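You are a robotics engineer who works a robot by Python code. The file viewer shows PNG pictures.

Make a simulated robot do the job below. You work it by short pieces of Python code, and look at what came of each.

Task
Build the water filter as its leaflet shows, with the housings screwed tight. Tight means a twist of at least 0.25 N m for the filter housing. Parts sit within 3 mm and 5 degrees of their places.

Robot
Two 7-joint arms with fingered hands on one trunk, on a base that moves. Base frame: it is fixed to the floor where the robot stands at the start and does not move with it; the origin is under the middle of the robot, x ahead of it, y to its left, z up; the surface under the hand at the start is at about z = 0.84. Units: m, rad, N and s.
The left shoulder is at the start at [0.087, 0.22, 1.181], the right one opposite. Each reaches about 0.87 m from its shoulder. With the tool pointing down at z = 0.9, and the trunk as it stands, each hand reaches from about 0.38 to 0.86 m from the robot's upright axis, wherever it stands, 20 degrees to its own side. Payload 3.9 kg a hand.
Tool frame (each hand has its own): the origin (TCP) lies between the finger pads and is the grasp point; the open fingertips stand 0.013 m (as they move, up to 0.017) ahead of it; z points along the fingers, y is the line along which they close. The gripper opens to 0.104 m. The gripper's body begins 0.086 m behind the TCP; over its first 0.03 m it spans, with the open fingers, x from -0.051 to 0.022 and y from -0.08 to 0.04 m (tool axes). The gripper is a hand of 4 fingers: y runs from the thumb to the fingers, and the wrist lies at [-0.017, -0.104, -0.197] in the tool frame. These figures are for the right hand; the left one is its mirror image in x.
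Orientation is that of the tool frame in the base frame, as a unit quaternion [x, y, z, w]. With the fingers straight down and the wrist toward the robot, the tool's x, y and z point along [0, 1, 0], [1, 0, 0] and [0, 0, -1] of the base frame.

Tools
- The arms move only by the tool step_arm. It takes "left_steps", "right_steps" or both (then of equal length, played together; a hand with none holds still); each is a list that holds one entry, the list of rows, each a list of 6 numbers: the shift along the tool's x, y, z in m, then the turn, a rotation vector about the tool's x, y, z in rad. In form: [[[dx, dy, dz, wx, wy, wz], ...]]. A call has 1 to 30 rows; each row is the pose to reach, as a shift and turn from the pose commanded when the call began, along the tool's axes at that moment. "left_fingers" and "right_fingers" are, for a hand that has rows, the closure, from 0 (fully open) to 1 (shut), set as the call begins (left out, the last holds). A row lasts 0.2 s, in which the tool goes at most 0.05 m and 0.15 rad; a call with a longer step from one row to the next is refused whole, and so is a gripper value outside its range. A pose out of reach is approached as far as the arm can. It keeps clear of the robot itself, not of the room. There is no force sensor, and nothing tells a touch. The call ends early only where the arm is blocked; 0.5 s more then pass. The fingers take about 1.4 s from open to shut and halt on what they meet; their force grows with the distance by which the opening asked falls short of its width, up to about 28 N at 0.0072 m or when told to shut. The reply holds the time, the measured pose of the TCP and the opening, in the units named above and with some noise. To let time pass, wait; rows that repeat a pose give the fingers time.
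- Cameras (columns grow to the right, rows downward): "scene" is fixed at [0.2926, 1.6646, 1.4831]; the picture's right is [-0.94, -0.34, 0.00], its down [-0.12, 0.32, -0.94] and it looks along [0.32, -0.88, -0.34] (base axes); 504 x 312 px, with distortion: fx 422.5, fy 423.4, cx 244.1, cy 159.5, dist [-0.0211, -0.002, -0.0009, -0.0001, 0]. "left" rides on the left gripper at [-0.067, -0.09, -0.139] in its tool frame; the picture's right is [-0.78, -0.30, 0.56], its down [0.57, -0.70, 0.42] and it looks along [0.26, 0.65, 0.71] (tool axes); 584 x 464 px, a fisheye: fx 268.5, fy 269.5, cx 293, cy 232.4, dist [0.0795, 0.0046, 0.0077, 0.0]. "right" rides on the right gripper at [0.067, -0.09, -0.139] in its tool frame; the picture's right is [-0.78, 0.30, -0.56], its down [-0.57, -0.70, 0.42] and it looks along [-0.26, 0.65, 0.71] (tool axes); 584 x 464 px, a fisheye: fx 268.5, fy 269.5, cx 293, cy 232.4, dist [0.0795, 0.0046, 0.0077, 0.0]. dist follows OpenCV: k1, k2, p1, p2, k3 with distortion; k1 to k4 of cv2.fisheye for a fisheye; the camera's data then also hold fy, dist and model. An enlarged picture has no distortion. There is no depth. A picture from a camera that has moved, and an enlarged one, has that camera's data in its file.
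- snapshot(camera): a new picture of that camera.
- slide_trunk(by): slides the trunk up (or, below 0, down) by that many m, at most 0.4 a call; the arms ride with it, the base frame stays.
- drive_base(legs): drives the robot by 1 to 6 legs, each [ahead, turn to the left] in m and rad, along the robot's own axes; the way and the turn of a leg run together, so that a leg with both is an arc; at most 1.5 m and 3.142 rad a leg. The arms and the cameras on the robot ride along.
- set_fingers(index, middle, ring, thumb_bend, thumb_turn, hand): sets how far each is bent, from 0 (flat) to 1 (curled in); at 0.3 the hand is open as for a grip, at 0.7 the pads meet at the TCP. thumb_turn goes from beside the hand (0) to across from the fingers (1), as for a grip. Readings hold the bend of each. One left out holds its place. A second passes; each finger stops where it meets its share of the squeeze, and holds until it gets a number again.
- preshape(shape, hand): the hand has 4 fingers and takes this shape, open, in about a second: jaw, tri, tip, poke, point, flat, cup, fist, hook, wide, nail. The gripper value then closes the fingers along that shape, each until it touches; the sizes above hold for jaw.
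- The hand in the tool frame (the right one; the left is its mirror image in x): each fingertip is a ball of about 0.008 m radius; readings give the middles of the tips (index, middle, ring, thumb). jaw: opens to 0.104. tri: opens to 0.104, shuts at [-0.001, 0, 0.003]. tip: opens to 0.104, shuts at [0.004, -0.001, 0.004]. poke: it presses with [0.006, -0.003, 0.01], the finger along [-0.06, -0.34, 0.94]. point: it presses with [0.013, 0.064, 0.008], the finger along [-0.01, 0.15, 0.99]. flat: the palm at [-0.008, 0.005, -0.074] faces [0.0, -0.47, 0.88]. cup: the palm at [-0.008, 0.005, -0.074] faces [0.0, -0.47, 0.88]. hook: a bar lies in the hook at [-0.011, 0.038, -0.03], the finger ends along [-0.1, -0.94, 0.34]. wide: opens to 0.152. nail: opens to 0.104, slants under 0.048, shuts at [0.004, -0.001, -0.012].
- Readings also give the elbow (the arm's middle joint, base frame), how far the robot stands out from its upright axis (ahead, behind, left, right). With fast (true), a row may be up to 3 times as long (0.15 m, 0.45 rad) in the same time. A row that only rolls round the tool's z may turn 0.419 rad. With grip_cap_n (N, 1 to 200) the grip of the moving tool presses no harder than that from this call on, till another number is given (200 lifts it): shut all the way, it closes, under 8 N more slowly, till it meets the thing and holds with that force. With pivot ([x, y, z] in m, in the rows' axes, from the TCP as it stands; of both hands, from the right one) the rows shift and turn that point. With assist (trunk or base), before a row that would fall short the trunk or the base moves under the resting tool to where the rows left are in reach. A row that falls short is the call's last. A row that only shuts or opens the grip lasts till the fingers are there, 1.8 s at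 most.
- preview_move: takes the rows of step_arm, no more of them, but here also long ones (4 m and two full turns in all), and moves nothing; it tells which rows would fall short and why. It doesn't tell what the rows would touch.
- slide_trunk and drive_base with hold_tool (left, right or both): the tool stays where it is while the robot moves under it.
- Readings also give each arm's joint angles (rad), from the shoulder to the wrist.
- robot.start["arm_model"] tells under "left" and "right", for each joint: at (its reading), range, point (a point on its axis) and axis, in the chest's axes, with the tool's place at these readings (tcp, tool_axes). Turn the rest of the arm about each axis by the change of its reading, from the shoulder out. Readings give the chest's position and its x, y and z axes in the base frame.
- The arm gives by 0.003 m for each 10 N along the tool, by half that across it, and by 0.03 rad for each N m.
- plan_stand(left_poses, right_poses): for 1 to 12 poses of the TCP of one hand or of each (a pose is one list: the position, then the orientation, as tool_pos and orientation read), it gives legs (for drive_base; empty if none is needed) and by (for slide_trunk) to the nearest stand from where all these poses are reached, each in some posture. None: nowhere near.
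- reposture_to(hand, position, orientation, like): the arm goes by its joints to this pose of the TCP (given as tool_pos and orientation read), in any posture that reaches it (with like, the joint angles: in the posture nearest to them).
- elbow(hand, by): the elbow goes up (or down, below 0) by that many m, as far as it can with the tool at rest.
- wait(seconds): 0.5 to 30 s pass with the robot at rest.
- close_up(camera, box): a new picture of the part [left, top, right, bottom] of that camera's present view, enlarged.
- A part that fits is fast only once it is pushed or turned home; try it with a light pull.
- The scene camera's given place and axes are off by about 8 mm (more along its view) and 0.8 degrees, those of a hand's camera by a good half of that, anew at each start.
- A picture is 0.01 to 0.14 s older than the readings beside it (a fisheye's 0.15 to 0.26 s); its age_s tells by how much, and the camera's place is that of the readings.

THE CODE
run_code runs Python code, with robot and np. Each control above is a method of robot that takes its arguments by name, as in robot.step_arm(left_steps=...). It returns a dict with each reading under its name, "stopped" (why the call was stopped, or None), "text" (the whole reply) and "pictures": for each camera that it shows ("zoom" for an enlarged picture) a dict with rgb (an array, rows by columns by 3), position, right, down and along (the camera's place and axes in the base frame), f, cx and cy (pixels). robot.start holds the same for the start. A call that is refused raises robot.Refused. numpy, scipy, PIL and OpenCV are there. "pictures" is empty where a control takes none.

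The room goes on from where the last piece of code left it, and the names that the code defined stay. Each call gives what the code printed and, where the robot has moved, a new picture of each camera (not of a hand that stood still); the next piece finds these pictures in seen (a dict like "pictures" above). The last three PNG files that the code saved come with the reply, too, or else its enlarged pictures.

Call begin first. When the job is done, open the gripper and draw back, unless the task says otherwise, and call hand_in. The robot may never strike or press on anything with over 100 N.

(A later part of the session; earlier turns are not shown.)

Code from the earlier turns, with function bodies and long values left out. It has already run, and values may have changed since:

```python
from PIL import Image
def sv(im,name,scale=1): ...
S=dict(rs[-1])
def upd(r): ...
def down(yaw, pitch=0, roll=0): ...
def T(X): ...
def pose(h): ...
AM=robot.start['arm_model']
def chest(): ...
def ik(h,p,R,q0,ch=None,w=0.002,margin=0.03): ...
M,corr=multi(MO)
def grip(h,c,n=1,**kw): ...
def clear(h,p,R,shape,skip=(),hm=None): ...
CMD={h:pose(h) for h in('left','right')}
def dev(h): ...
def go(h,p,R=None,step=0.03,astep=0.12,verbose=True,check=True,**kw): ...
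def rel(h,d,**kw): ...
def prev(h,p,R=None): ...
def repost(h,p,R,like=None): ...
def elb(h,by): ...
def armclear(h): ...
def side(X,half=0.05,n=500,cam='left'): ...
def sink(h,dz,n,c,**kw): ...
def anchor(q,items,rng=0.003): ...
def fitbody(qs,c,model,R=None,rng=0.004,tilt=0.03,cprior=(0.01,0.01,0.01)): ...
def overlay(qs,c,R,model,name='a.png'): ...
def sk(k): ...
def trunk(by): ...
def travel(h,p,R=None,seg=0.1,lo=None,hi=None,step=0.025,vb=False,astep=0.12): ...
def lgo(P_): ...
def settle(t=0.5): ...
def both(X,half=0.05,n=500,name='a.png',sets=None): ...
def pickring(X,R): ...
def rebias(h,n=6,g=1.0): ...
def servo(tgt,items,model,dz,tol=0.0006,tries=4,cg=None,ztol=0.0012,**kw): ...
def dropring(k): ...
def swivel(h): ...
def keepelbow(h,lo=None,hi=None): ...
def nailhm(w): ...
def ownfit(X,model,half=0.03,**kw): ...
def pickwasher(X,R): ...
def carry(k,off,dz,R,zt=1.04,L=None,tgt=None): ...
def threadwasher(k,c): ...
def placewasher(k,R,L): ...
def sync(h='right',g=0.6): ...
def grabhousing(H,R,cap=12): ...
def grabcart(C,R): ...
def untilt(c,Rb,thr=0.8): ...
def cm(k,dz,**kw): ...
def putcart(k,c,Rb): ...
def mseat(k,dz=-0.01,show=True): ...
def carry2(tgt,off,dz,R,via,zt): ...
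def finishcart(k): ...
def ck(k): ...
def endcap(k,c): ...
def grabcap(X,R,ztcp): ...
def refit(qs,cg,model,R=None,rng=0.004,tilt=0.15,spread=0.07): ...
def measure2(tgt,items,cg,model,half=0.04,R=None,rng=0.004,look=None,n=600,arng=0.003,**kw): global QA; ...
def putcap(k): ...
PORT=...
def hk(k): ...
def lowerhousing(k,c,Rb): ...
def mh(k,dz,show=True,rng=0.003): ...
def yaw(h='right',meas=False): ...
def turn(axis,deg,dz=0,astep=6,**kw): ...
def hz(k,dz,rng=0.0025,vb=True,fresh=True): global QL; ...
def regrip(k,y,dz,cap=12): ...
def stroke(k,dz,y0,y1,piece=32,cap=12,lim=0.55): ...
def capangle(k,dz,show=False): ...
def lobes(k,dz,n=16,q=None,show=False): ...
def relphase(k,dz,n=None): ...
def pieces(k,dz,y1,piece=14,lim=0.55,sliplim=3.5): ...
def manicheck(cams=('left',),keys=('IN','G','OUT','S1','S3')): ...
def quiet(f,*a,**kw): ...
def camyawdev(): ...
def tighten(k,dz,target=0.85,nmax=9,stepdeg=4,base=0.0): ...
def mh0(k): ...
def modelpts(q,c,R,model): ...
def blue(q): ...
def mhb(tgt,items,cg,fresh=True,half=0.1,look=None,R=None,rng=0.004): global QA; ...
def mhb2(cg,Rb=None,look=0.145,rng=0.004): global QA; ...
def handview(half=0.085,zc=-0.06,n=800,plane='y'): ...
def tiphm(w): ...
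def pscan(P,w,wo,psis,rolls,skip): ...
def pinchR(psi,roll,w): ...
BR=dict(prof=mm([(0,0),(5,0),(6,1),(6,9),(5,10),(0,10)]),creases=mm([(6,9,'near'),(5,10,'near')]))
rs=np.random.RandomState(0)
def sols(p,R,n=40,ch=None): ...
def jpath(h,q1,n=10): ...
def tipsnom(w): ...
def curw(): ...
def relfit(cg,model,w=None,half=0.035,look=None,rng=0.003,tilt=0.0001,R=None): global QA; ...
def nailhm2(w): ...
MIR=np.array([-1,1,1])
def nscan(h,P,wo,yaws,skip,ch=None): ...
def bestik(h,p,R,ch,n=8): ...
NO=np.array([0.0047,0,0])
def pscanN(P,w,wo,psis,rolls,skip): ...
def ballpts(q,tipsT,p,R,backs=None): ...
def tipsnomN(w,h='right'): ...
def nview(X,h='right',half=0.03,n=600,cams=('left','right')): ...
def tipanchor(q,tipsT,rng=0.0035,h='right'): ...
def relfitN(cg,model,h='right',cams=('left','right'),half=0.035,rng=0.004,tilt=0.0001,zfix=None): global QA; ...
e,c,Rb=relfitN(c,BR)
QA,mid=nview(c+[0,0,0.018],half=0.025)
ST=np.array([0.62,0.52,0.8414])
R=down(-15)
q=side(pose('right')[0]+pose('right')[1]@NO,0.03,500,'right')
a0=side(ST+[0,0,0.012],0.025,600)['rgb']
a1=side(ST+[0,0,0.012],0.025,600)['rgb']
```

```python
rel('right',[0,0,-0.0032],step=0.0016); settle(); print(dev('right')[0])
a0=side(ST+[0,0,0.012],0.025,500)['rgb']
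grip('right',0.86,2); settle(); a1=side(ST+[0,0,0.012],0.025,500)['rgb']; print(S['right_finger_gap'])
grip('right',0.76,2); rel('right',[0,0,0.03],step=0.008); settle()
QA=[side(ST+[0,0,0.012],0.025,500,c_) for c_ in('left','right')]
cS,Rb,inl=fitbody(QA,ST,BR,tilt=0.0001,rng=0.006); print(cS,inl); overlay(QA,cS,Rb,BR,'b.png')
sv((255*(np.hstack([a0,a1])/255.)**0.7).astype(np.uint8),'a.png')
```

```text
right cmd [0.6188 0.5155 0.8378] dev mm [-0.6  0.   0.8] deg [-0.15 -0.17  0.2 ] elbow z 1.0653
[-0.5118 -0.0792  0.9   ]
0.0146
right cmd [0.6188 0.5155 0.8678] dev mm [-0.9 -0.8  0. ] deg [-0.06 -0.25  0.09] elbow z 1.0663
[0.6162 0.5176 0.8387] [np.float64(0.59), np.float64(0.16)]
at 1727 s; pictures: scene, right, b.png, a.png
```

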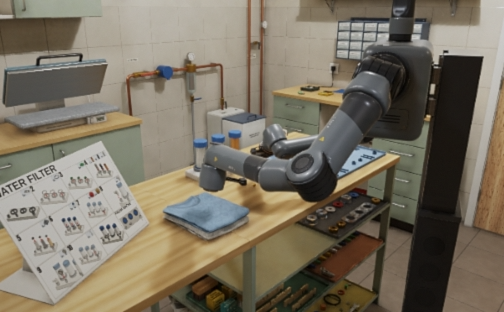

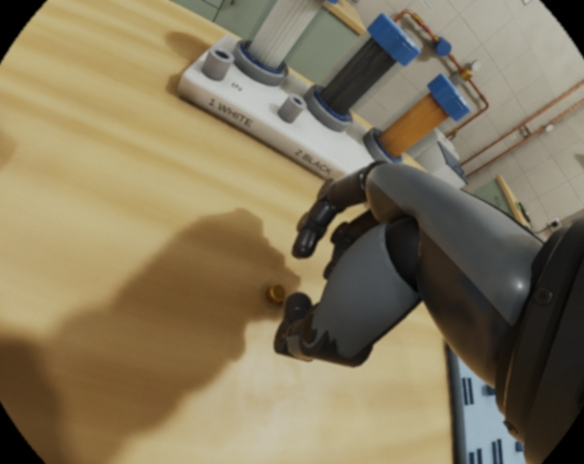

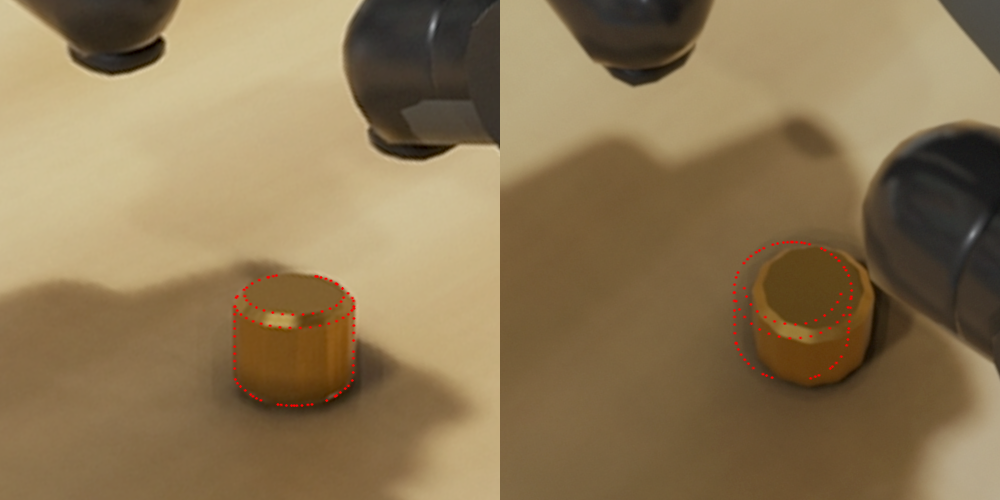

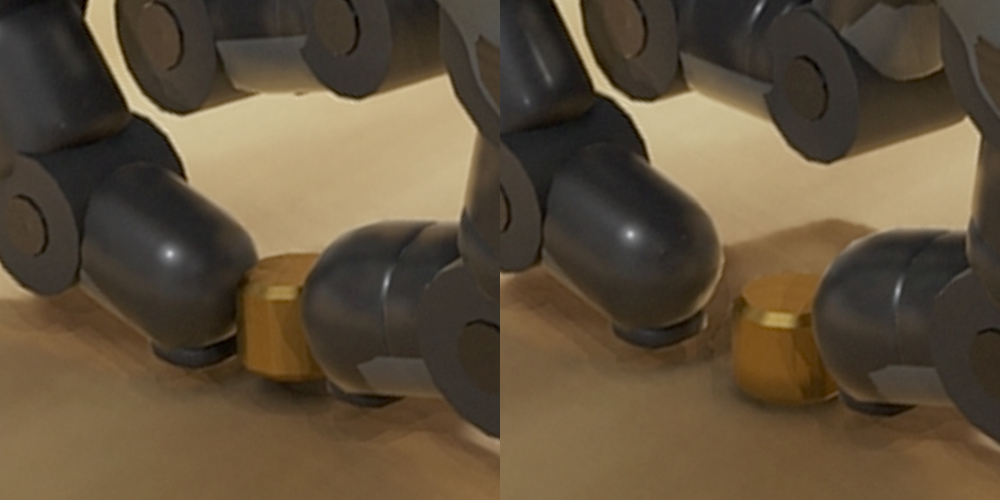

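```python
go('right',[0.62,0.50,0.95],step=0.02,verbose=False)
travel('right',[0.66,0.30,1.08],down(30,15),lo=45,hi=75)
travel('right',[0.68,0.28,1.15],down(70,40),lo=45,hi=80)
go('left',[0.56,0.78,1.08],down(-30,30),verbose=False); travel('left',[0.58,0.66,1.15],down(10),lo=40,hi=75)
print(S['chest position'],swivel('left'),swivel('right'),T(S['left_elbow']),T(S['right_elbow']))
trunk(1.17-S['chest position'][2])
print(T(S['left_elbow']),T(S['right_elbow']),armclear('right'),armclear('left'))
upd(robot.preshape(shape='nail',hand='left')); grip('left',0.78,3,grip_cap_n=4); print(S['left_finger_gap'],S['left_fingertips'])
```

```text
right cmd [0.66 0.3  1.08] dev [-1.   0.7 -0.7] [-0.1  -0.11  0.18] q [-0.4  1.3  0.1  2.3  0.7 -0.7  0.6] elbow z 1.2488 gap 0.0241
right cmd [0.68 0.28 1.15] dev [-0.3 -0.7 -0.8] [0.03 0.03 0.16] q [-0.1  0.9  0.5  1.8  2.1 -1.2 -1. ] elbow z 1.1593 gap 0.0241
Traceback (most recent call last):
  File "code176", line 4, in <module>
    go('left',[0.56,0.78,1.08],down(-30,30),verbose=False); travel('left',[0.58,0.66,1.15],down(10),lo=40,hi=75)
                                                            ~~~~~~^^^^^^^^^^^^^^^^^^^^^^^^^^^^^^^^^^^^^^^^^^^^^^
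  File "code49", line 12, in travel
    go(h,p0+(p-p0)*i/n,Rot.from_rotvec(w*i/n).as_matrix()@R0_,step=step,astep=astep,verbose=False)
    ~~^^^^^^^^^^^^^^^^^^^^^^^^^^^^^^^^^^^^^^^^^^^^^^^^^^^^^^^^^^^^^^^^^^^^^^^^^^^^^^^^^^^^^^^^^^^^
  File "code36", line 21, in go
    if not t.startswith('every row'): raise RuntimeError(t)
                                      ^^^^^^^^^^^^^^^^^^^^^
RuntimeError: left hand would fall short: row 3 (row 3: joint 3, 5 at its end (1 is at the shoulder); short by 0.013 m and 0.087 rad; another posture of the arm reaches the last pose; with assist the robot looks for a place from which the rows are in reach)
left fingertips at the last pose, as now bent (base frame): [[0.79, 0.44, 1.169], [0.799, 0.457, 1.167], [0.806, 0.475, 1.17], [0.807, 0.412, 1.139]]
at 1740 s; pictures: scene, right, left
```

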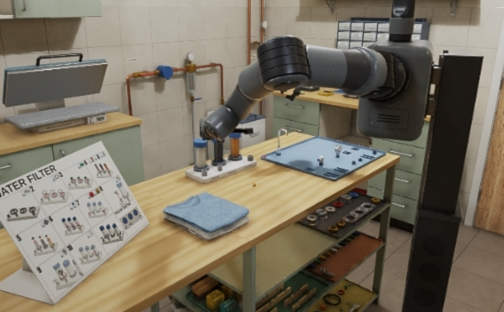

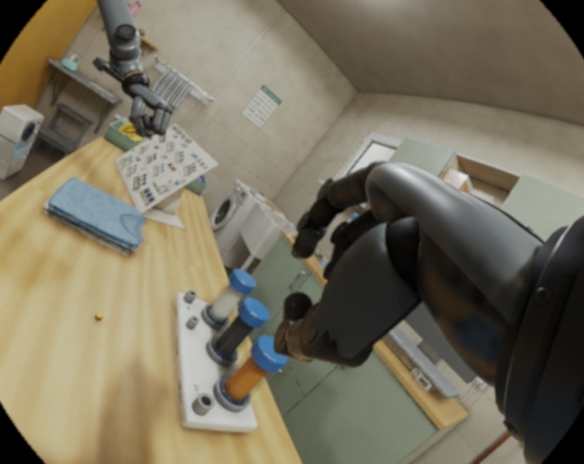

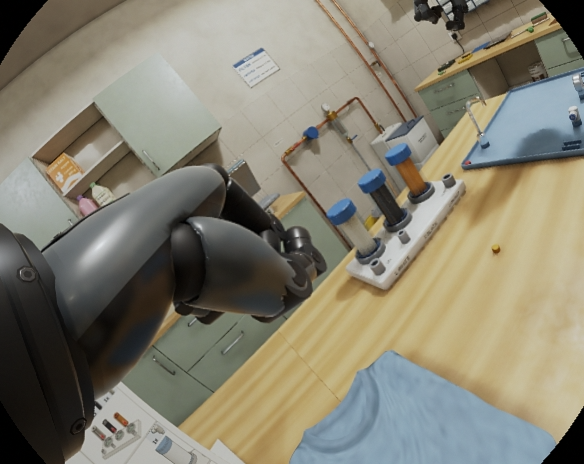

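```python
def solsh(h,p,R,n=24,ch=None):
    rg_=np.array(AM[h]['range']); out=[]
    for i in range(n):
        q0=rg_[:,0]+rs.rand(7)*(rg_[:,1]-rg_[:,0]); q,e,el=ik(h,p,R,q0,ch=ch,w=0.001)
        if e<0.001: out.append(np.r_[q,el,np.minimum(q-rg_[:,0],rg_[:,1]-q).min()])
    out=np.array(out); return out[np.lexsort((out[:,2],out[:,5]>0))].round(2) if len(out) else out
print(S['left_joint angles'],CMD['left'][0],swivel('left'),T(S['left_elbow']))
ch=(np.r_[chest()[0][:2],1.17],chest()[1])
print('IN'); print(solsh('left',M['IN']+[0,0,-0.003],down(30),ch=ch))
print('ST'); print(solsh('left',cS,down(20),ch=ch))
print('hover'); print(solsh('left',np.array([0.60,0.64,1.15]),down(15)))
```

```text
[1.377, 1.463, -1.703, 2.126, 2.196, 0.089, -0.648] [0.56 0.78 1.08] (np.float64(115.6939250018151), np.float64(0.23065886533741645)) [0.1232 0.9823 1.3898]
IN
[[ 1.65  0.07 -1.9   0.79  1.34 -0.94  1.47  0.37  0.71  1.18  0.48]
 [ 1.57  0.09 -1.74  0.78  1.18 -1.01  1.44  0.37  0.71  1.16  0.49]
 [ 1.54  0.08 -1.68  0.77  1.12 -1.04  1.42  0.36  0.71  1.15  0.49]
 [ 1.53  0.08 -1.65  0.77  1.09 -1.05  1.42  0.36  0.71  1.15  0.48]
 [ 1.49  0.08 -1.56  0.76  1.   -1.08  1.39  0.36  0.71  1.14  0.48]
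 [ 1.4   0.04 -1.36  0.72  0.81 -1.14  1.32  0.36  0.71  1.12  0.44]
 [ 1.28 -0.08 -0.96  0.61  0.43 -1.19  1.17  0.35  0.69  1.09  0.32]
 [ 1.24 -0.25 -0.45  0.47 -0.04 -1.17  1.01  0.34  0.65  1.08  0.15]
 [ 1.29 -0.37  0.05  0.36 -0.48 -1.1   0.93  0.34  0.63  1.1   0.03]
 [ 1.68 -0.05 -2.27  0.28 -1.09  0.88 -2.21  0.37  0.68  1.17  0.24]
 [ 1.61 -0.02 -1.78  0.26 -1.6   0.94 -2.21  0.37  0.68  1.16  0.22]
 [ 1.57 -0.01 -1.51  0.27 -1.89  0.98 -2.21  0.37  0.68  1.16  0.23]
 [ 1.56 -0.01 -1.45  0.27 -1.95  0.99 -2.21  0.37  0.68  1.16  0.24]
 [ 1.23 -0.19  0.03  0.57  2.83  1.19 -2.46  0.35  0.68  1.09  0.03]]
ST
[[ 2.06  0.12 -2.24  1.68  1.14 -0.76  2.29  0.35  0.68  1.29  0.33]
 [ 1.73  0.29 -1.95  1.67  0.93 -1.08  2.08  0.36  0.76  1.22  0.62]
 [ 1.73  0.29 -1.95  1.67  0.93 -1.08  2.08  0.36  0.76  1.22  0.62]
 [ 1.66  0.31 -1.89  1.67  0.88 -1.13  2.03  0.36  0.77  1.2   0.68]
 [ 1.29  0.32 -1.56  1.63  0.62 -1.38  1.77  0.34  0.79  1.1   0.63]
 [ 0.94  0.19 -1.25  1.57  0.3  -1.52  1.48  0.3   0.77  1.01  0.48]
 [ 0.75  0.05 -1.07  1.51  0.07 -1.56  1.27  0.27  0.73  0.97  0.45]
 [ 0.59 -0.11 -0.9   1.46 -0.17 -1.54  1.07  0.24  0.69  0.94  0.29]
 [ 0.39 -0.37 -0.68  1.38 -0.5  -1.44  0.82  0.2   0.61  0.93  0.03]
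 [ 0.39 -0.37 -0.68  1.38 -0.5  -1.44  0.82  0.2   0.61  0.93  0.03]
 [ 0.39 -0.37 -0.68  1.38 -0.5  -1.44  0.82  0.2   0.61  0.93  0.03]
 [ 2.33 -0.17 -2.54  1.32 -1.03  0.42 -1.5   0.32  0.59  1.31  0.03]
 [ 2.04  0.09 -2.16  1.3  -1.63  0.76 -1.37  0.35  0.68  1.28  0.41]
 [ 1.9   0.19 -1.98  1.32 -1.83  0.91 -1.4   0.36  0.71  1.25  0.58]
 [ 1.01  0.21 -0.99  1.44 -2.78  1.49 -1.95  0.31  0.78  1.03  0.09]
 [ 0.45 -0.26 -0.46  1.56  2.76  1.5  -2.57  0.22  0.65  0.93  0.1 ]]
hover
[[ 2.57  0.43 -2.54  2.05  1.26 -0.34  2.1   0.25  0.7   1.59  0.03]
 [ 1.69  0.88 -1.62  2.05  1.01 -1.19  1.63  0.28  0.9   1.42  0.46]
 [ 1.68  0.88 -1.61  2.05  1.   -1.2   1.62  0.28  0.9   1.41  0.46]
 [ 1.12  0.68 -1.05  2.    0.7  -1.59  1.31  0.28  0.89  1.26  0.42]
 [ 0.85  0.37 -0.77  1.94  0.38 -1.78  1.02  0.27  0.83  1.17  0.23]
 [ 0.56 -0.35 -0.36  1.77 -0.38 -1.78  0.35  0.24  0.63  1.11  0.05]
 [ 0.56 -0.37 -0.35  1.77 -0.4  -1.77  0.33  0.24  0.63  1.11  0.03]
 [ 1.28  0.75 -0.99  1.73 -2.23  1.46 -2.06  0.28  0.9   1.31  0.54]
 [ 1.22  0.72 -0.92  1.73 -2.28  1.51 -2.1   0.28  0.9   1.3   0.5 ]]
at 1740 s; pictures: none, as the robot has not moved
```

```python
pp=np.array([0.60,0.66,1.15]); RR=down(15)
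ql,e_,el_=ik('left',pp,RR,np.array([1.3,0.77,-1.23,2.03,0.82,-1.47,1.43])); J=jpath('left',ql); print(ql.round(2),e_,el_); print(J.round(3))
assert J[:,2].min()>1.03 and e_<0.002
repost('left',pp,RR,ql)
print(S['chest position'],swivel('left'),swivel('right'),T(S['left_elbow']),T(S['right_elbow']))
trunk(1.17-S['chest position'][2])
print(T(S['left_elbow']),T(S['right_elbow']),armclear('right'),armclear('left'))
upd(robot.preshape(shape='nail',hand='left')); grip('left',0.78,3,grip_cap_n=4); print(S['left_finger_gap'],S['left_fingertips'])
```

```text
[ 1.27  0.83 -1.21  2.04  0.83 -1.44  1.4 ] 1.8978124248869536e-06 [0.2679 0.9157 1.3149]
[[0.557 0.781 1.083]
 [0.549 0.737 1.078]
 [0.539 0.706 1.073]
 [0.532 0.686 1.07 ]
 [0.531 0.673 1.069]
 [0.536 0.666 1.073]
 [0.547 0.663 1.082]
 [0.563 0.661 1.098]
 [0.581 0.66  1.12 ]
 [0.6   0.66  1.15 ]]
ik [ 1.27  0.83 -1.21  2.04  0.83 -1.44  1.4 ] 0.0 [0.2679 0.9157 1.3149]
(array([ 0.6843,  1.1588, -0.7   ]), array([ 0.0498,  0.1032, -0.0985])) [1.246, 0.822, -1.18, 2.039, 0.819, -1.463, 1.384]
[0.2458, 0.3984, 1.3287] (np.float64(81.08733495391648), np.float64(0.23957577714265518)) (np.float64(51.467758666488265), np.float64(0.21203961282325293)) [0.2683 0.9131 1.3063] [0.2803 0.0549 1.1559]
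left (array([-0.6355, -0.0694,  0.    ]), array([0.    , 0.    , 0.0631]))
right (array([-1.6582, -1.0781,  0.    ]), array([-0.1946,  0.2123, -0.0319]))
chest 1.3287 1.1685
[0.2681 0.9132 1.1431] [0.279  0.0539 0.9998] (0.1049, 'gauge') (0.322, 'S1')
0.0238 [[-0.0093, 0.0184, -0.0116], [0.0112, -0.0029, -0.0461], [0.0294, -0.0066, -0.0547], [-0.0007, -0.0199, -0.0136]]
at 1749 s; pictures: scene, right, left
```

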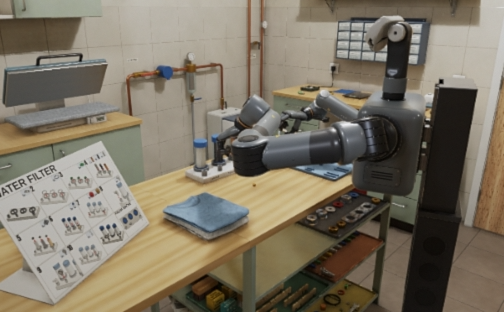

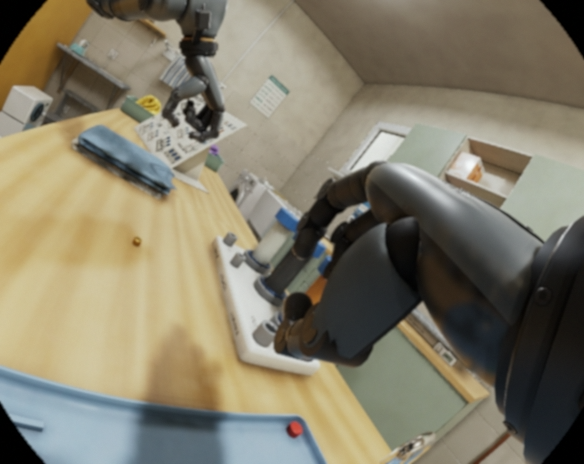

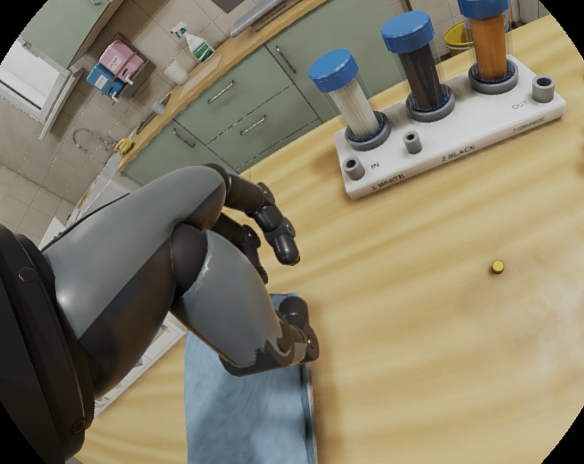

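```python
RL=down(20); NOL=NO*MIR
travel('left',np.r_[(cS-RL@NOL)[:2],0.93],RL,lo=55,hi=95)
go('right',[0.68,0.33,0.96],down(70,40)); print(armclear('right'),T(S['right_elbow']))
go('left',np.r_[(cS-RL@NOL)[:2],0.87],RL,step=0.015); sync('left')
go('left',np.r_[(cS-RL@NOL)[:2],0.855],RL,step=0.006); print(T(S['left_elbow']))
e,c,Rb=relfitN(cS,BR,'left')
```

```text
left cmd [0.6146 0.522  0.93  ] dev [-0.8 -1.6  0.3] [ 0.2   0.17 -0.23] q [ 1.3  0.4 -1.3  1.8  0.7 -1.6  1.6] elbow z 1.1135 gap 0.0238
right cmd [0.68 0.33 0.96] dev mm [-0.7  0.5 -2.6] deg [-0.19  0.21 -0.03] elbow z 0.9815
(0.0795, 'faucet') [0.2846 0.0682 0.9815]
left cmd [0.6146 0.522  0.87  ] dev mm [-0.3 -0.5 -0.7] deg [ 0.05  0.11 -0.23] elbow z 1.0901
left cmd [0.6146 0.522  0.855 ] dev mm [-0.   0.3  1.2] deg [ 0.05  0.11 -0.23] elbow z 1.0858
[0.3303 0.7988 1.0858]
w 23.0 pinch minus part (mm) [-0.52 -0.98 27.83] part [0.616  0.5184 0.8409] tilt [0. 0.] [0.62 0.65] [(array([-0.4,  2.7]), np.float64(0.77)), (array([-0.1,  0.9]), np.float64(0.57))]
at 1755 s; pictures: scene, right, left, a.png
```

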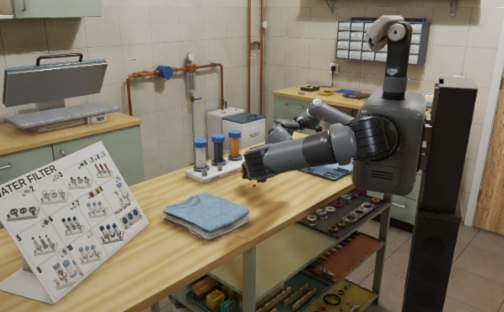

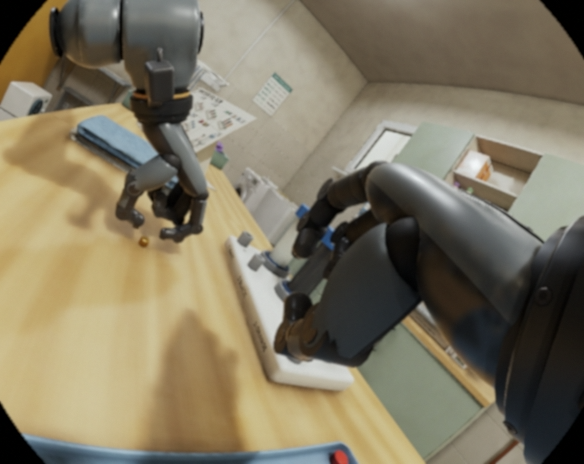

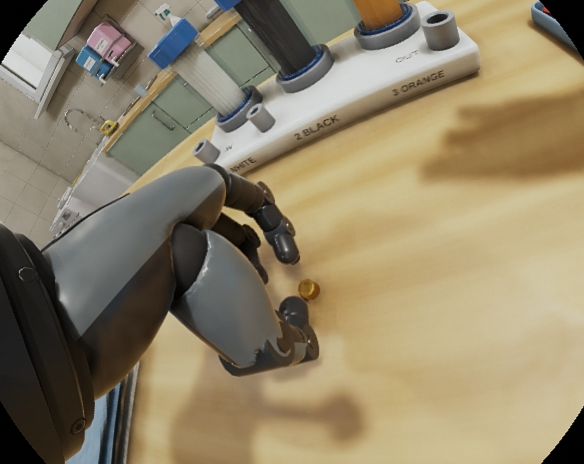

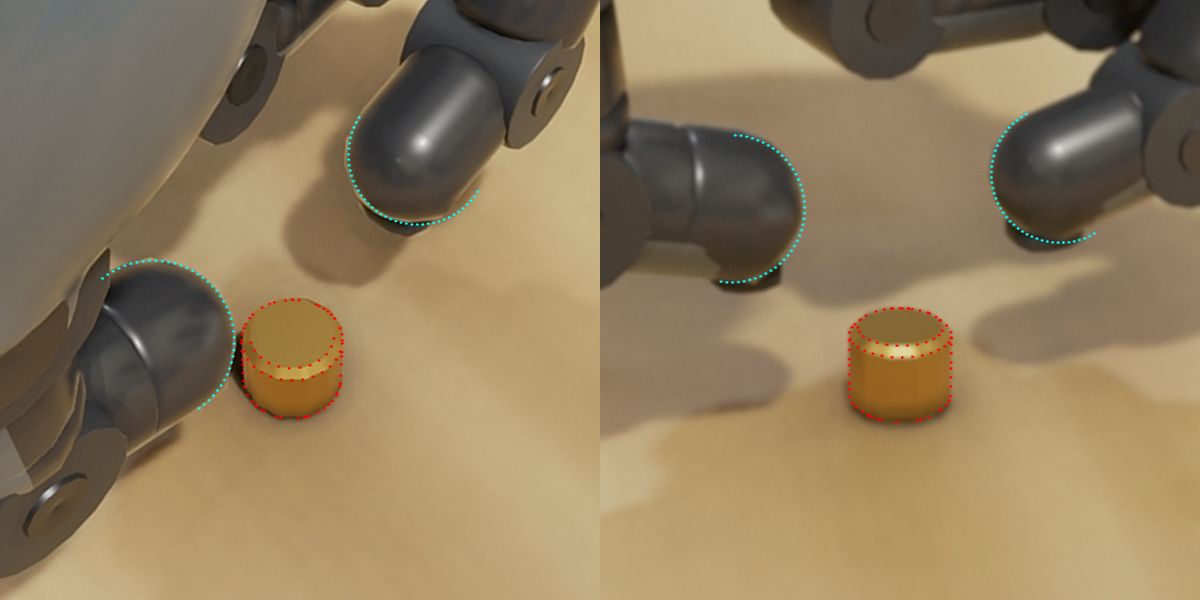

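```python
rel('left',[-e[0],-e[1],0.012-e[2]],step=0.004)
e,c,Rb=relfitN(c,BR,'left',half=0.03); print(dev('left')[0])
```

```text
left cmd [0.6151 0.523  0.8392] dev mm [0.8 0.4 0.6] deg [ 0.05  0.11 -0.23] elbow z 1.0778
w 23.0 pinch minus part (mm) [-0.19 -0.32 12.96] part [0.6172 0.5189 0.8391] tilt [-0. -0.] [0.56 0.42] [(array([-1.7,  2.1]), np.float64(0.7)), (array([-0.9, -0.2]), np.float64(0.52))]
[1.015  0.2572 0.5303]
at 1757 s; pictures: scene, left, a.png
```

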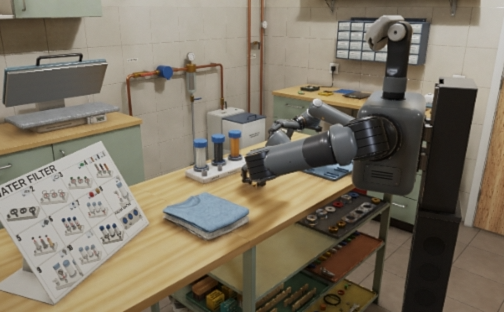

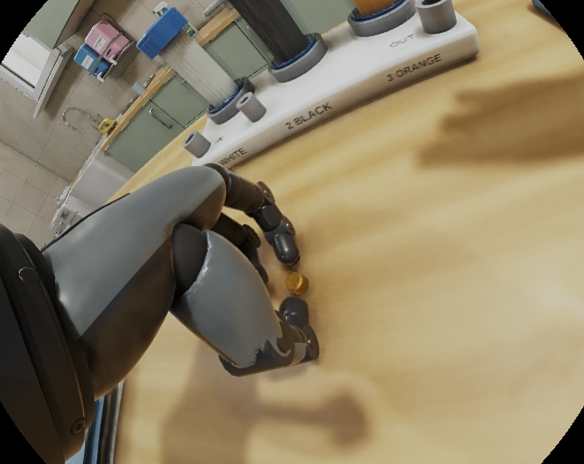

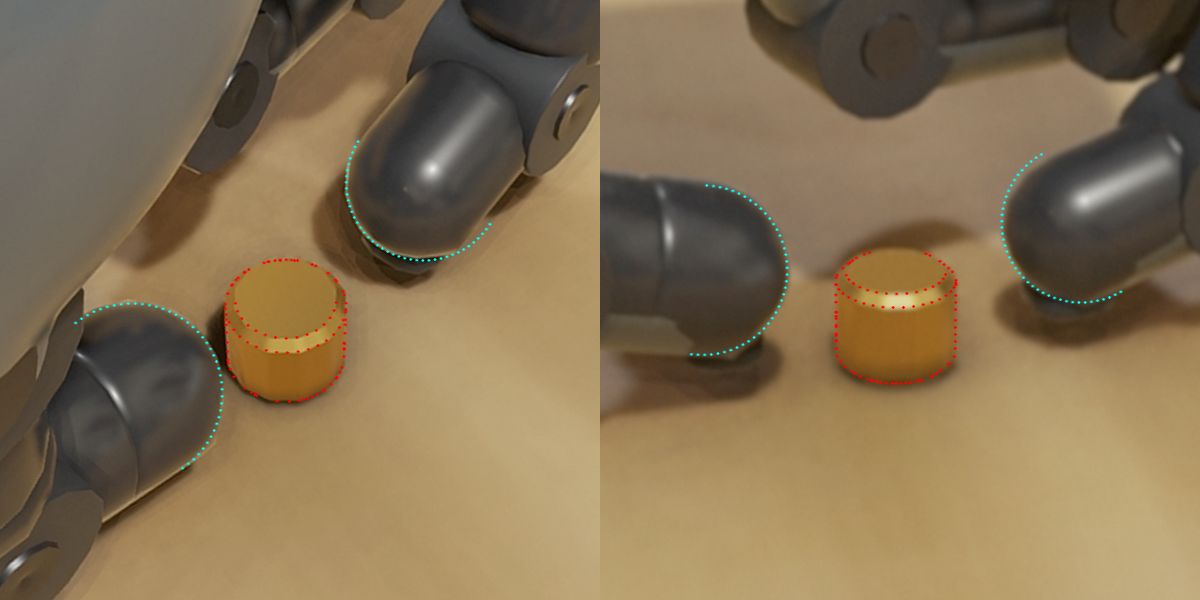

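```python
grip('left',0.84,2); rel('left',[0,0.0002,-0.003],step=0.0015)
e,c,Rb=relfitN(c,BR,'left',half=0.025); a0=np.array(Image.open('a.png'))
if e[2]>0.0104: rel('left',[0,0,-min(0.0015,e[2]-0.0095)],step=0.0015)
sink('left',0.0004,1,1.0,grip_cap_n=4); grip('left',1.0,2); print(S['left_finger_gap'],S['left_fingertips'],dev('left')[0])
rel('left',[0,0,0.012],step=0.004); settle(); print(S['left_finger_gap'],S['left_fingertips'])
QA,mid=nview(c+[0,0,0.018],'left',half=0.025); a1=np.hstack([q['rgb'] for q in QA]); sv(np.vstack([a0,(255*(a1/255.)**0.7).astype(np.uint8)]),'a.png')
```

```text
left cmd [0.6151 0.5232 0.8362] dev mm [0.2 0.1 1.4] deg [ 0.05  0.11 -0.23] elbow z 1.0748
w 16.1 pinch minus part (mm) [0.72 1.56 8.39] part [0.6154 0.517  0.8416] tilt [ 0. -0.] [0.48 0.24] [(array([-1.5,  2.9]), np.float64(0.51)), (array([0.5, 0.9]), np.float64(0.39))]
0.0088 [[-0.0084, 0.0099, -0.0127], [0.0115, -0.003, -0.0525], [0.0299, -0.0057, -0.0605], [0.0004, -0.0129, -0.0126]] [0.3451 0.0931 1.7303]
left cmd [0.6151 0.5232 0.8478] dev mm [ 0.5 -1.2  0.2] deg [ 0.    0.   -0.15] elbow z 1.0806
0.0086 [[-0.0084, 0.0099, -0.0127], [0.0102, -0.0031, -0.0542], [0.0299, -0.0057, -0.0605], [0.0, -0.014, -0.0132]]
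at 1763 s; pictures: scene, left, a.png
```

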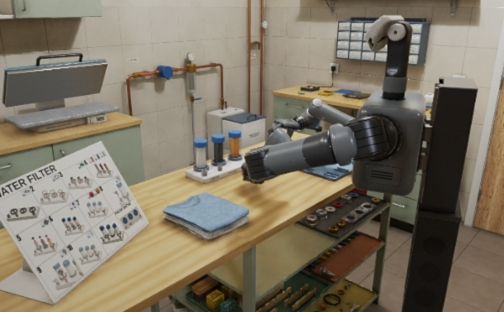

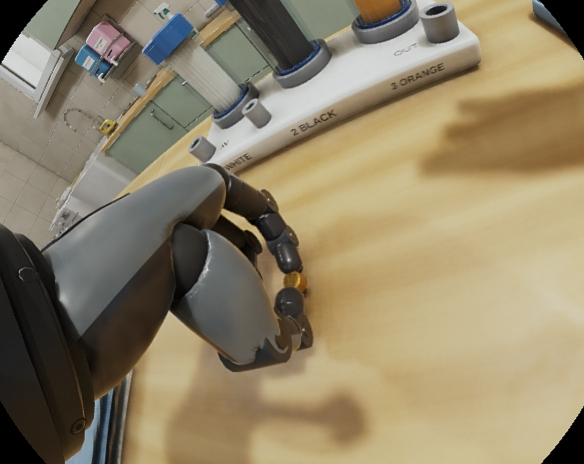

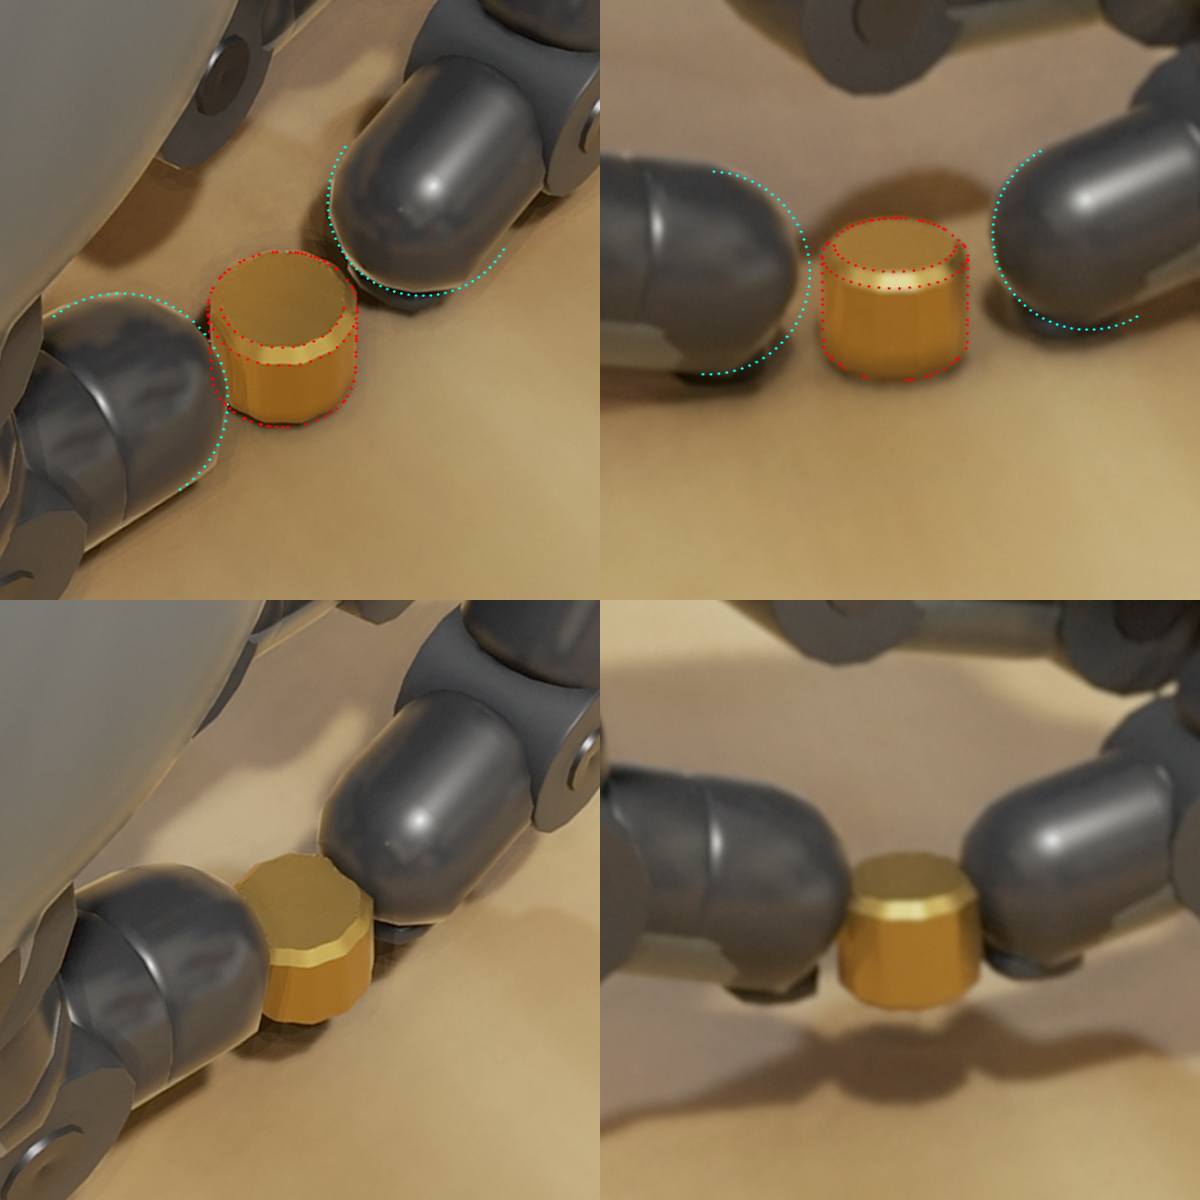

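```python
QA=[side(c+[0,0,0.018],0.025,600,c_) for c_ in('left','right')]
c,Rb,inl=refit(QA,c+[0,0,0.0115],BR,rng=0.003); p,R=pose('left'); BOFF=R.T@(c-p); print(c,np.degrees(Rb[:2,2]).round(1),inl,BOFF*1000)
settle(4); print(S['left_finger_gap'],S['left_fingertips'])
RL=down(30); pI=M['IN']-RL@np.r_[BOFF[:2],-0.003]
path=[np.r_[CMD['left'][0][:2],0.91],np.array([0.72,0.62,0.91]),pI+[0,0,0.02]]
for a,b in zip(path[:-1],path[1:]): print([clear('left',a+(b-a)*t,RL,None,(),nailhm2(0.012)) for t in np.linspace(0,1,5)])
print(clear('left',pI,RL,None,('IN',),nailhm2(0.024)))
assert S['left_finger_gap']>0.006
go('left',path[0],RL,step=0.01,astep=0.05); travel('left',path[1],RL,step=0.015,lo=50,hi=100); print(prev('left',pI,RL))
go('left',path[2],RL,step=0.01); print(S['left_finger_gap'],S['left_joint angles'],armclear('left'))
```

```text
[0.6157 0.5149 0.8527] [-0.9  1. ] [np.float64(0.18), np.float64(0.44)] [-6.93   -2.524  -4.7584]
0.009 [[-0.0084, 0.0099, -0.0127], [0.0102, -0.0031, -0.0542], [0.0299, -0.0057, -0.0605], [0.0003, -0.0137, -0.0143]]
[(0.1179, 'G'), (0.0957, 'G'), (0.0782, 'G'), (0.055, 'IN'), (0.0335, 'IN')]
[(0.0335, 'IN'), (0.0265, 'IN'), (0.0229, 'IN'), (0.0215, 'IN'), (0.0163, 'S1')]
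(0.0163, 'S1')
left cmd [0.6151 0.5232 0.91  ] dev mm [-0.3 -0.5  1.9] deg [-0.15  0.29 -0.18] elbow z 1.0992
left cmd [0.72 0.62 0.91] dev [ 0.6 -0.3  0. ] [-0.11  0.4  -0.18] q [ 1.3  0.3 -1.3  1.3  0.7 -1.4  1.5] elbow z 1.1151 gap 0.0086
every row is in reach
left fingertips at the last pose, as now bent (base frame): [[0.982, 0.26, 0.898], [0.967, 0.278, 0.94], [0.961, 0.296, 0.947], [0.957, 0.265, 0.899]]
left cmd [0.7836 0.6318 0.906 ] dev mm [ 1.6 -0.8 -0.9] deg [-0.07  0.51 -0.18] elbow z 1.1251
0.0086 [1.414, 0.098, -1.325, 0.796, 0.813, -1.183, 1.309] (0.1101, 'S1')
at 1774 s; pictures: scene, left, 4022_zoom.png, 4024_zoom.png
```

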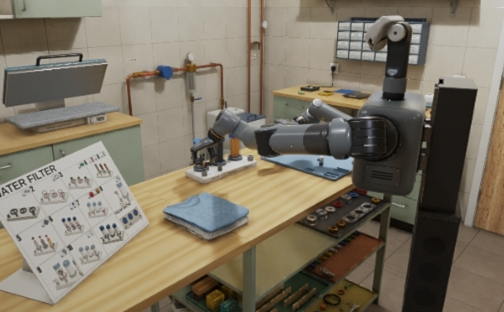

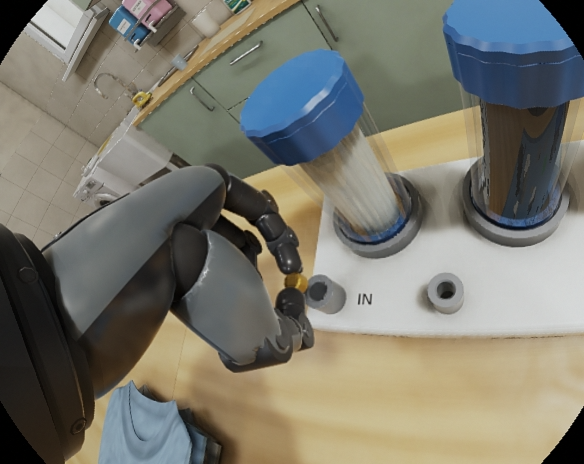

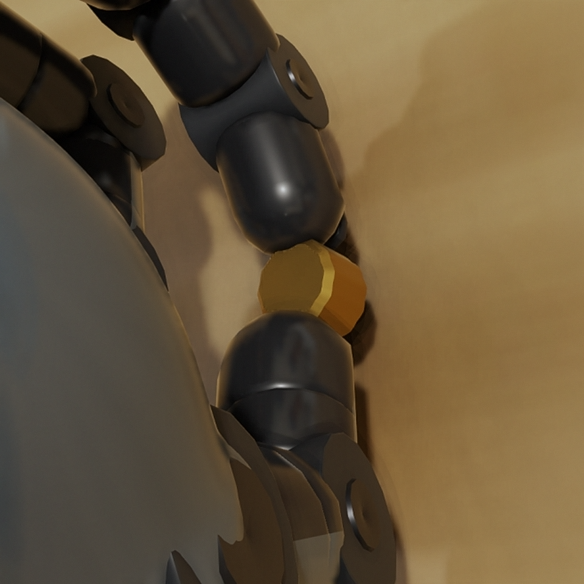

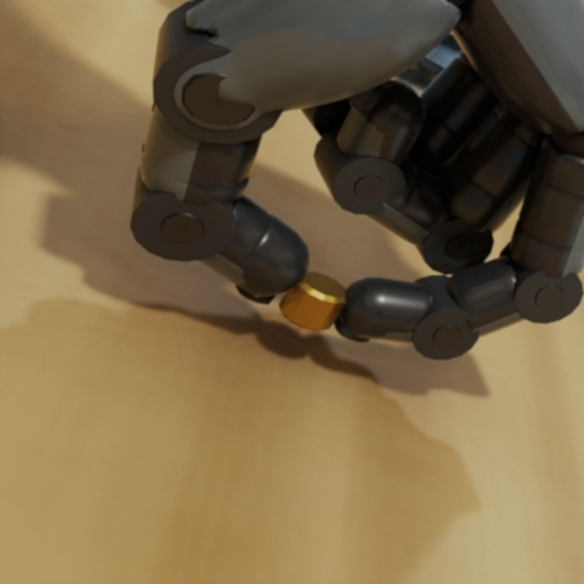

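```python
elb('right',0.06)
go('right',[0.69,0.40,0.945],down(72,42),step=0.015); print(armclear('right'),clear('right',*CMD['right'],None,(),nailhm2(0.03)))
def pm(k_,cg,model,half=0.03,R=None,tilt=0.03,rng=0.004,extra=()):
    global QA
    settle(); look=(M[k_]+cg)/2
    QA=[anchor(side(look,half,600,c_),[(M[k_],PORT[k_])]+list(extra),0.004) for c_ in('left','right')]
    c,Rb,inl=fitbody(QA,cg,model,R=R,tilt=tilt,rng=rng); overlay(QA,c,Rb,model)
    print('offset mm',((c-M[k_])*1000).round(2),'tilt',np.degrees(Rb[:2,2]).round(1),np.array(inl),[q['anch'] for q in QA]); return c,Rb
rel('left',[-0.001,0,-0.010],step=0.004)
p,R=pose('left'); c,Rb=pm('IN',p+R@BOFF,BR)
```

```text
elbow [0.2911 0.0322 1.0432] [-0.183, 1.093, 0.262, 1.878, 2.225, -0.871, -1.096] (array([-1.6157,  0.7364, -0.9   ]), array([-0.1946,  0.2123, -0.0319]))
right cmd [0.69  0.4   0.945] dev mm [-1.2  0.6 -1.3] deg [-0.02  0.15 -0.09] elbow z 1.0239
(0.0499, 'faucet') (0.0653, 'faucet')
left cmd [0.7826 0.6318 0.896 ] dev mm [ 1.  -0.6  0.1] deg [-0.    0.36 -0.18] elbow z 1.1198
offset mm [-0.78  0.69  9.72] tilt [-2.2  0.5] [0.46 0.26] [(array([-0.8,  0.9]), np.float64(0.5)), (array([ 0.6, -0.2]), np.float64(0.59))]
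at 1777 s; pictures: scene, right, left, a.png
```

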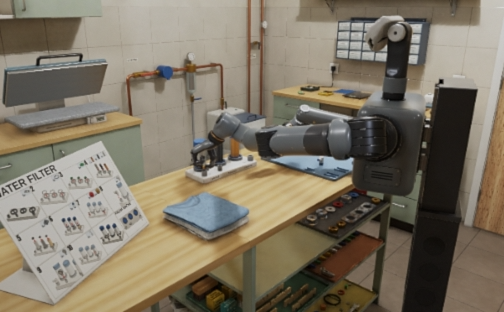

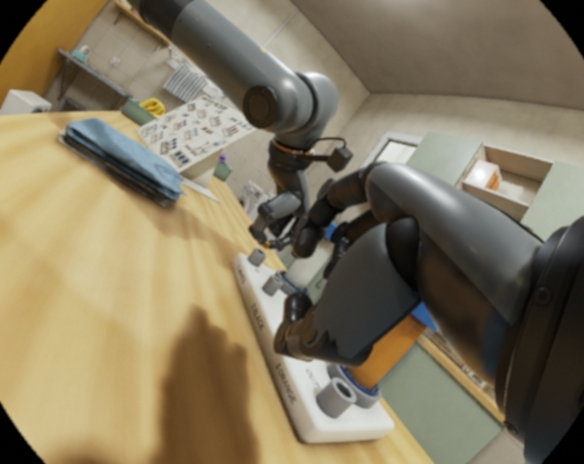

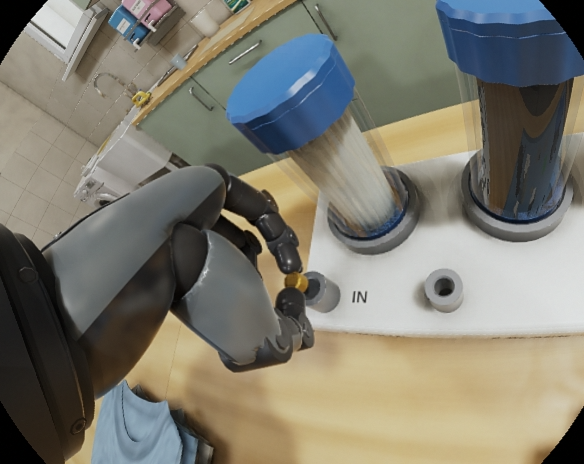

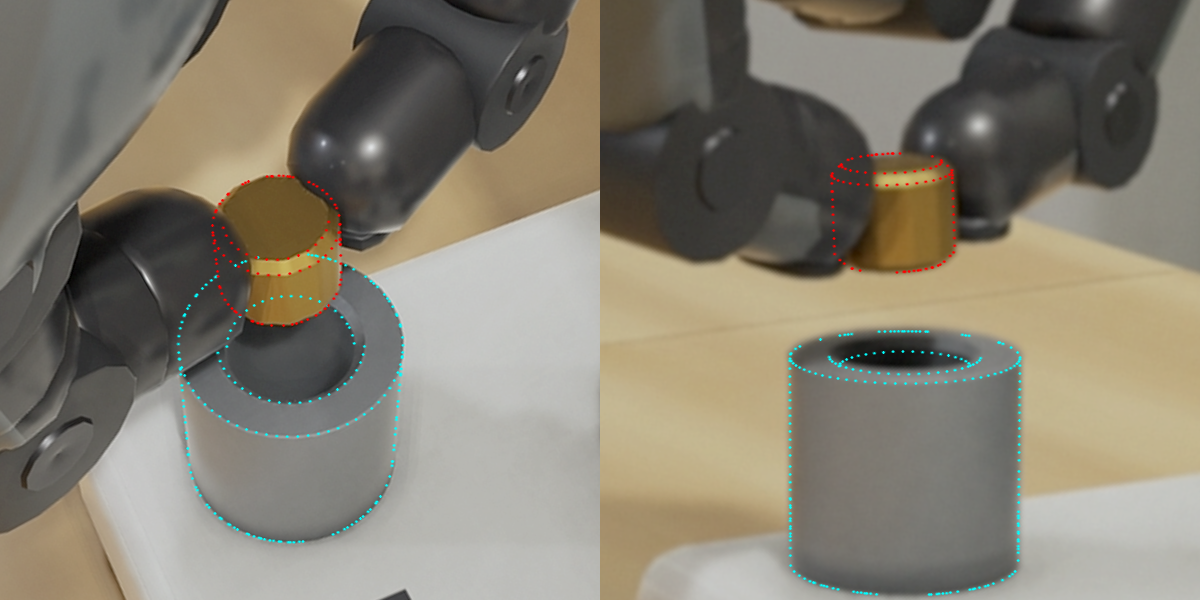

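```python
d=M['IN']+[0,0,0.0022]-c; rel('left',d,step=0.003)
c,Rb=pm('IN',c+d,BR,R=Rb,half=0.025,rng=0.002)
for i in range(3):
    d=M['IN']+[0,0,0.002]-c
    if np.hypot(*d[:2])<0.00045: break
    rel('left',[d[0]*0.8,d[1]*0.8,d[2]*0.5],verbose=False); c,Rb=pm('IN',c+d*0.7,BR,R=Rb,half=0.025,rng=0.0015)
```

```text
left cmd [0.7833 0.6311 0.8885] dev mm [ 0.4  2.1 -0.2] deg [-0.15  0.29 -0.18] elbow z 1.1191
offset mm [-0.15  1.84  2.19] tilt [-1.   0.5] [0.43 0.27] [(array([0.7, 2.1]), np.float64(0.39)), (array([ 0.8, -0.2]), np.float64(0.47))]
offset mm [ 0.31 -0.05  2.97] tilt [-1.4  0.3] [0.47 0.25] [(array([-1.5,  1.2]), np.float64(0.4)), (array([ 1. , -0.1]), np.float64(0.52))]
at 1780 s; pictures: scene, left, a.png
```

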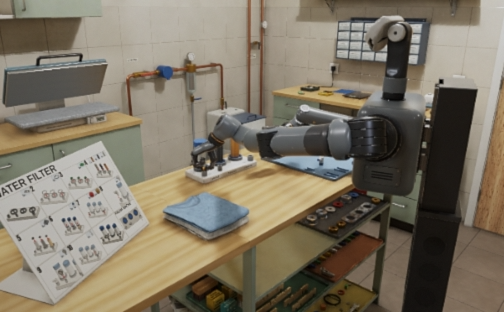

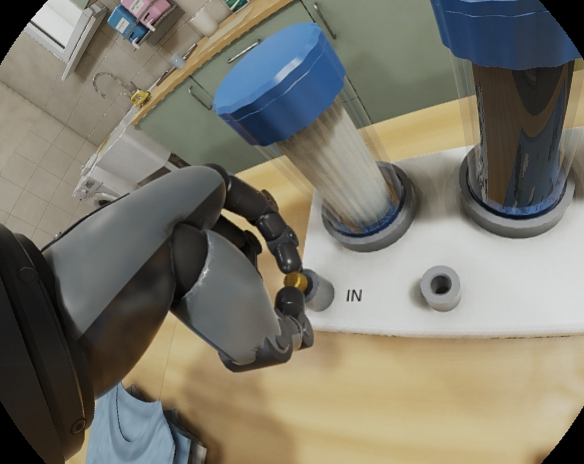

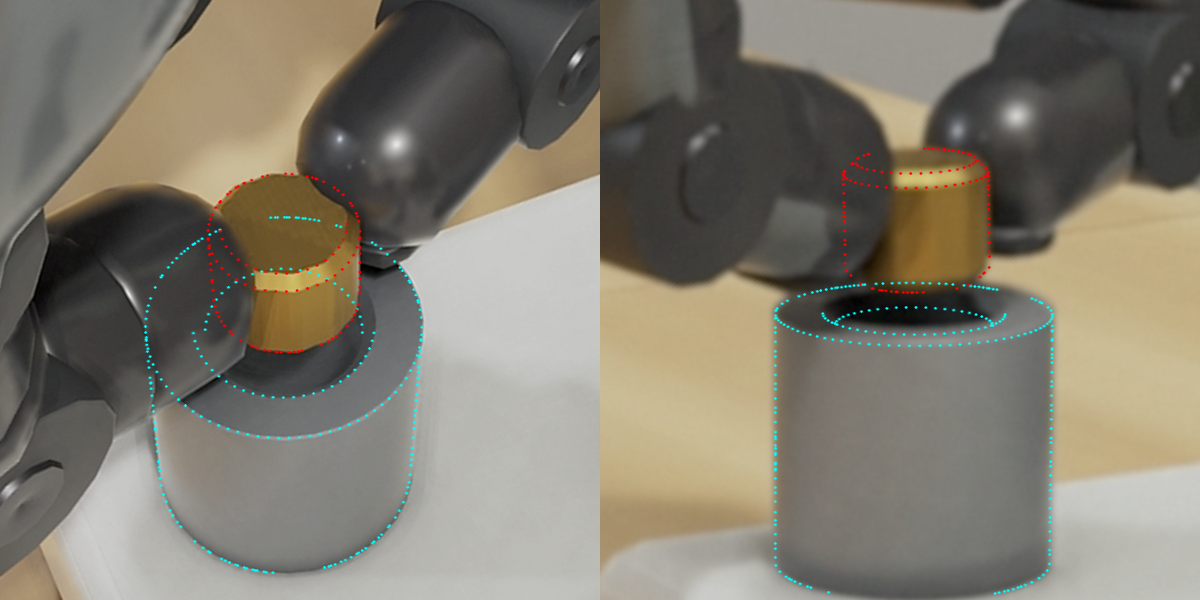

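```python
rel('left',[-0.0002,0,-0.0035],step=0.0012)
c,Rb=pm('IN',M['IN']+[0,0,-0.0002],BR,R=Rb,half=0.025,rng=0.0015); print(S['left_fingertips'])
```

```text
left cmd [0.7833 0.6296 0.8849] dev mm [0.6 1.1 0.5] deg [-0.15  0.29 -0.18] elbow z 1.1145
offset mm [-0.37 -0.25 -0.77] tilt [-1.6  0.1] [0.45 0.22] [(array([-1.1,  2.8]), np.float64(0.42)), (array([ 0.8, -0.1]), np.float64(0.51))]
[[-0.0084, 0.0099, -0.0127], [0.0102, -0.0031, -0.0542], [0.0299, -0.0057, -0.0605], [-0.0007, -0.013, -0.0139]]
at 1781 s; pictures: scene, left, a.png
```

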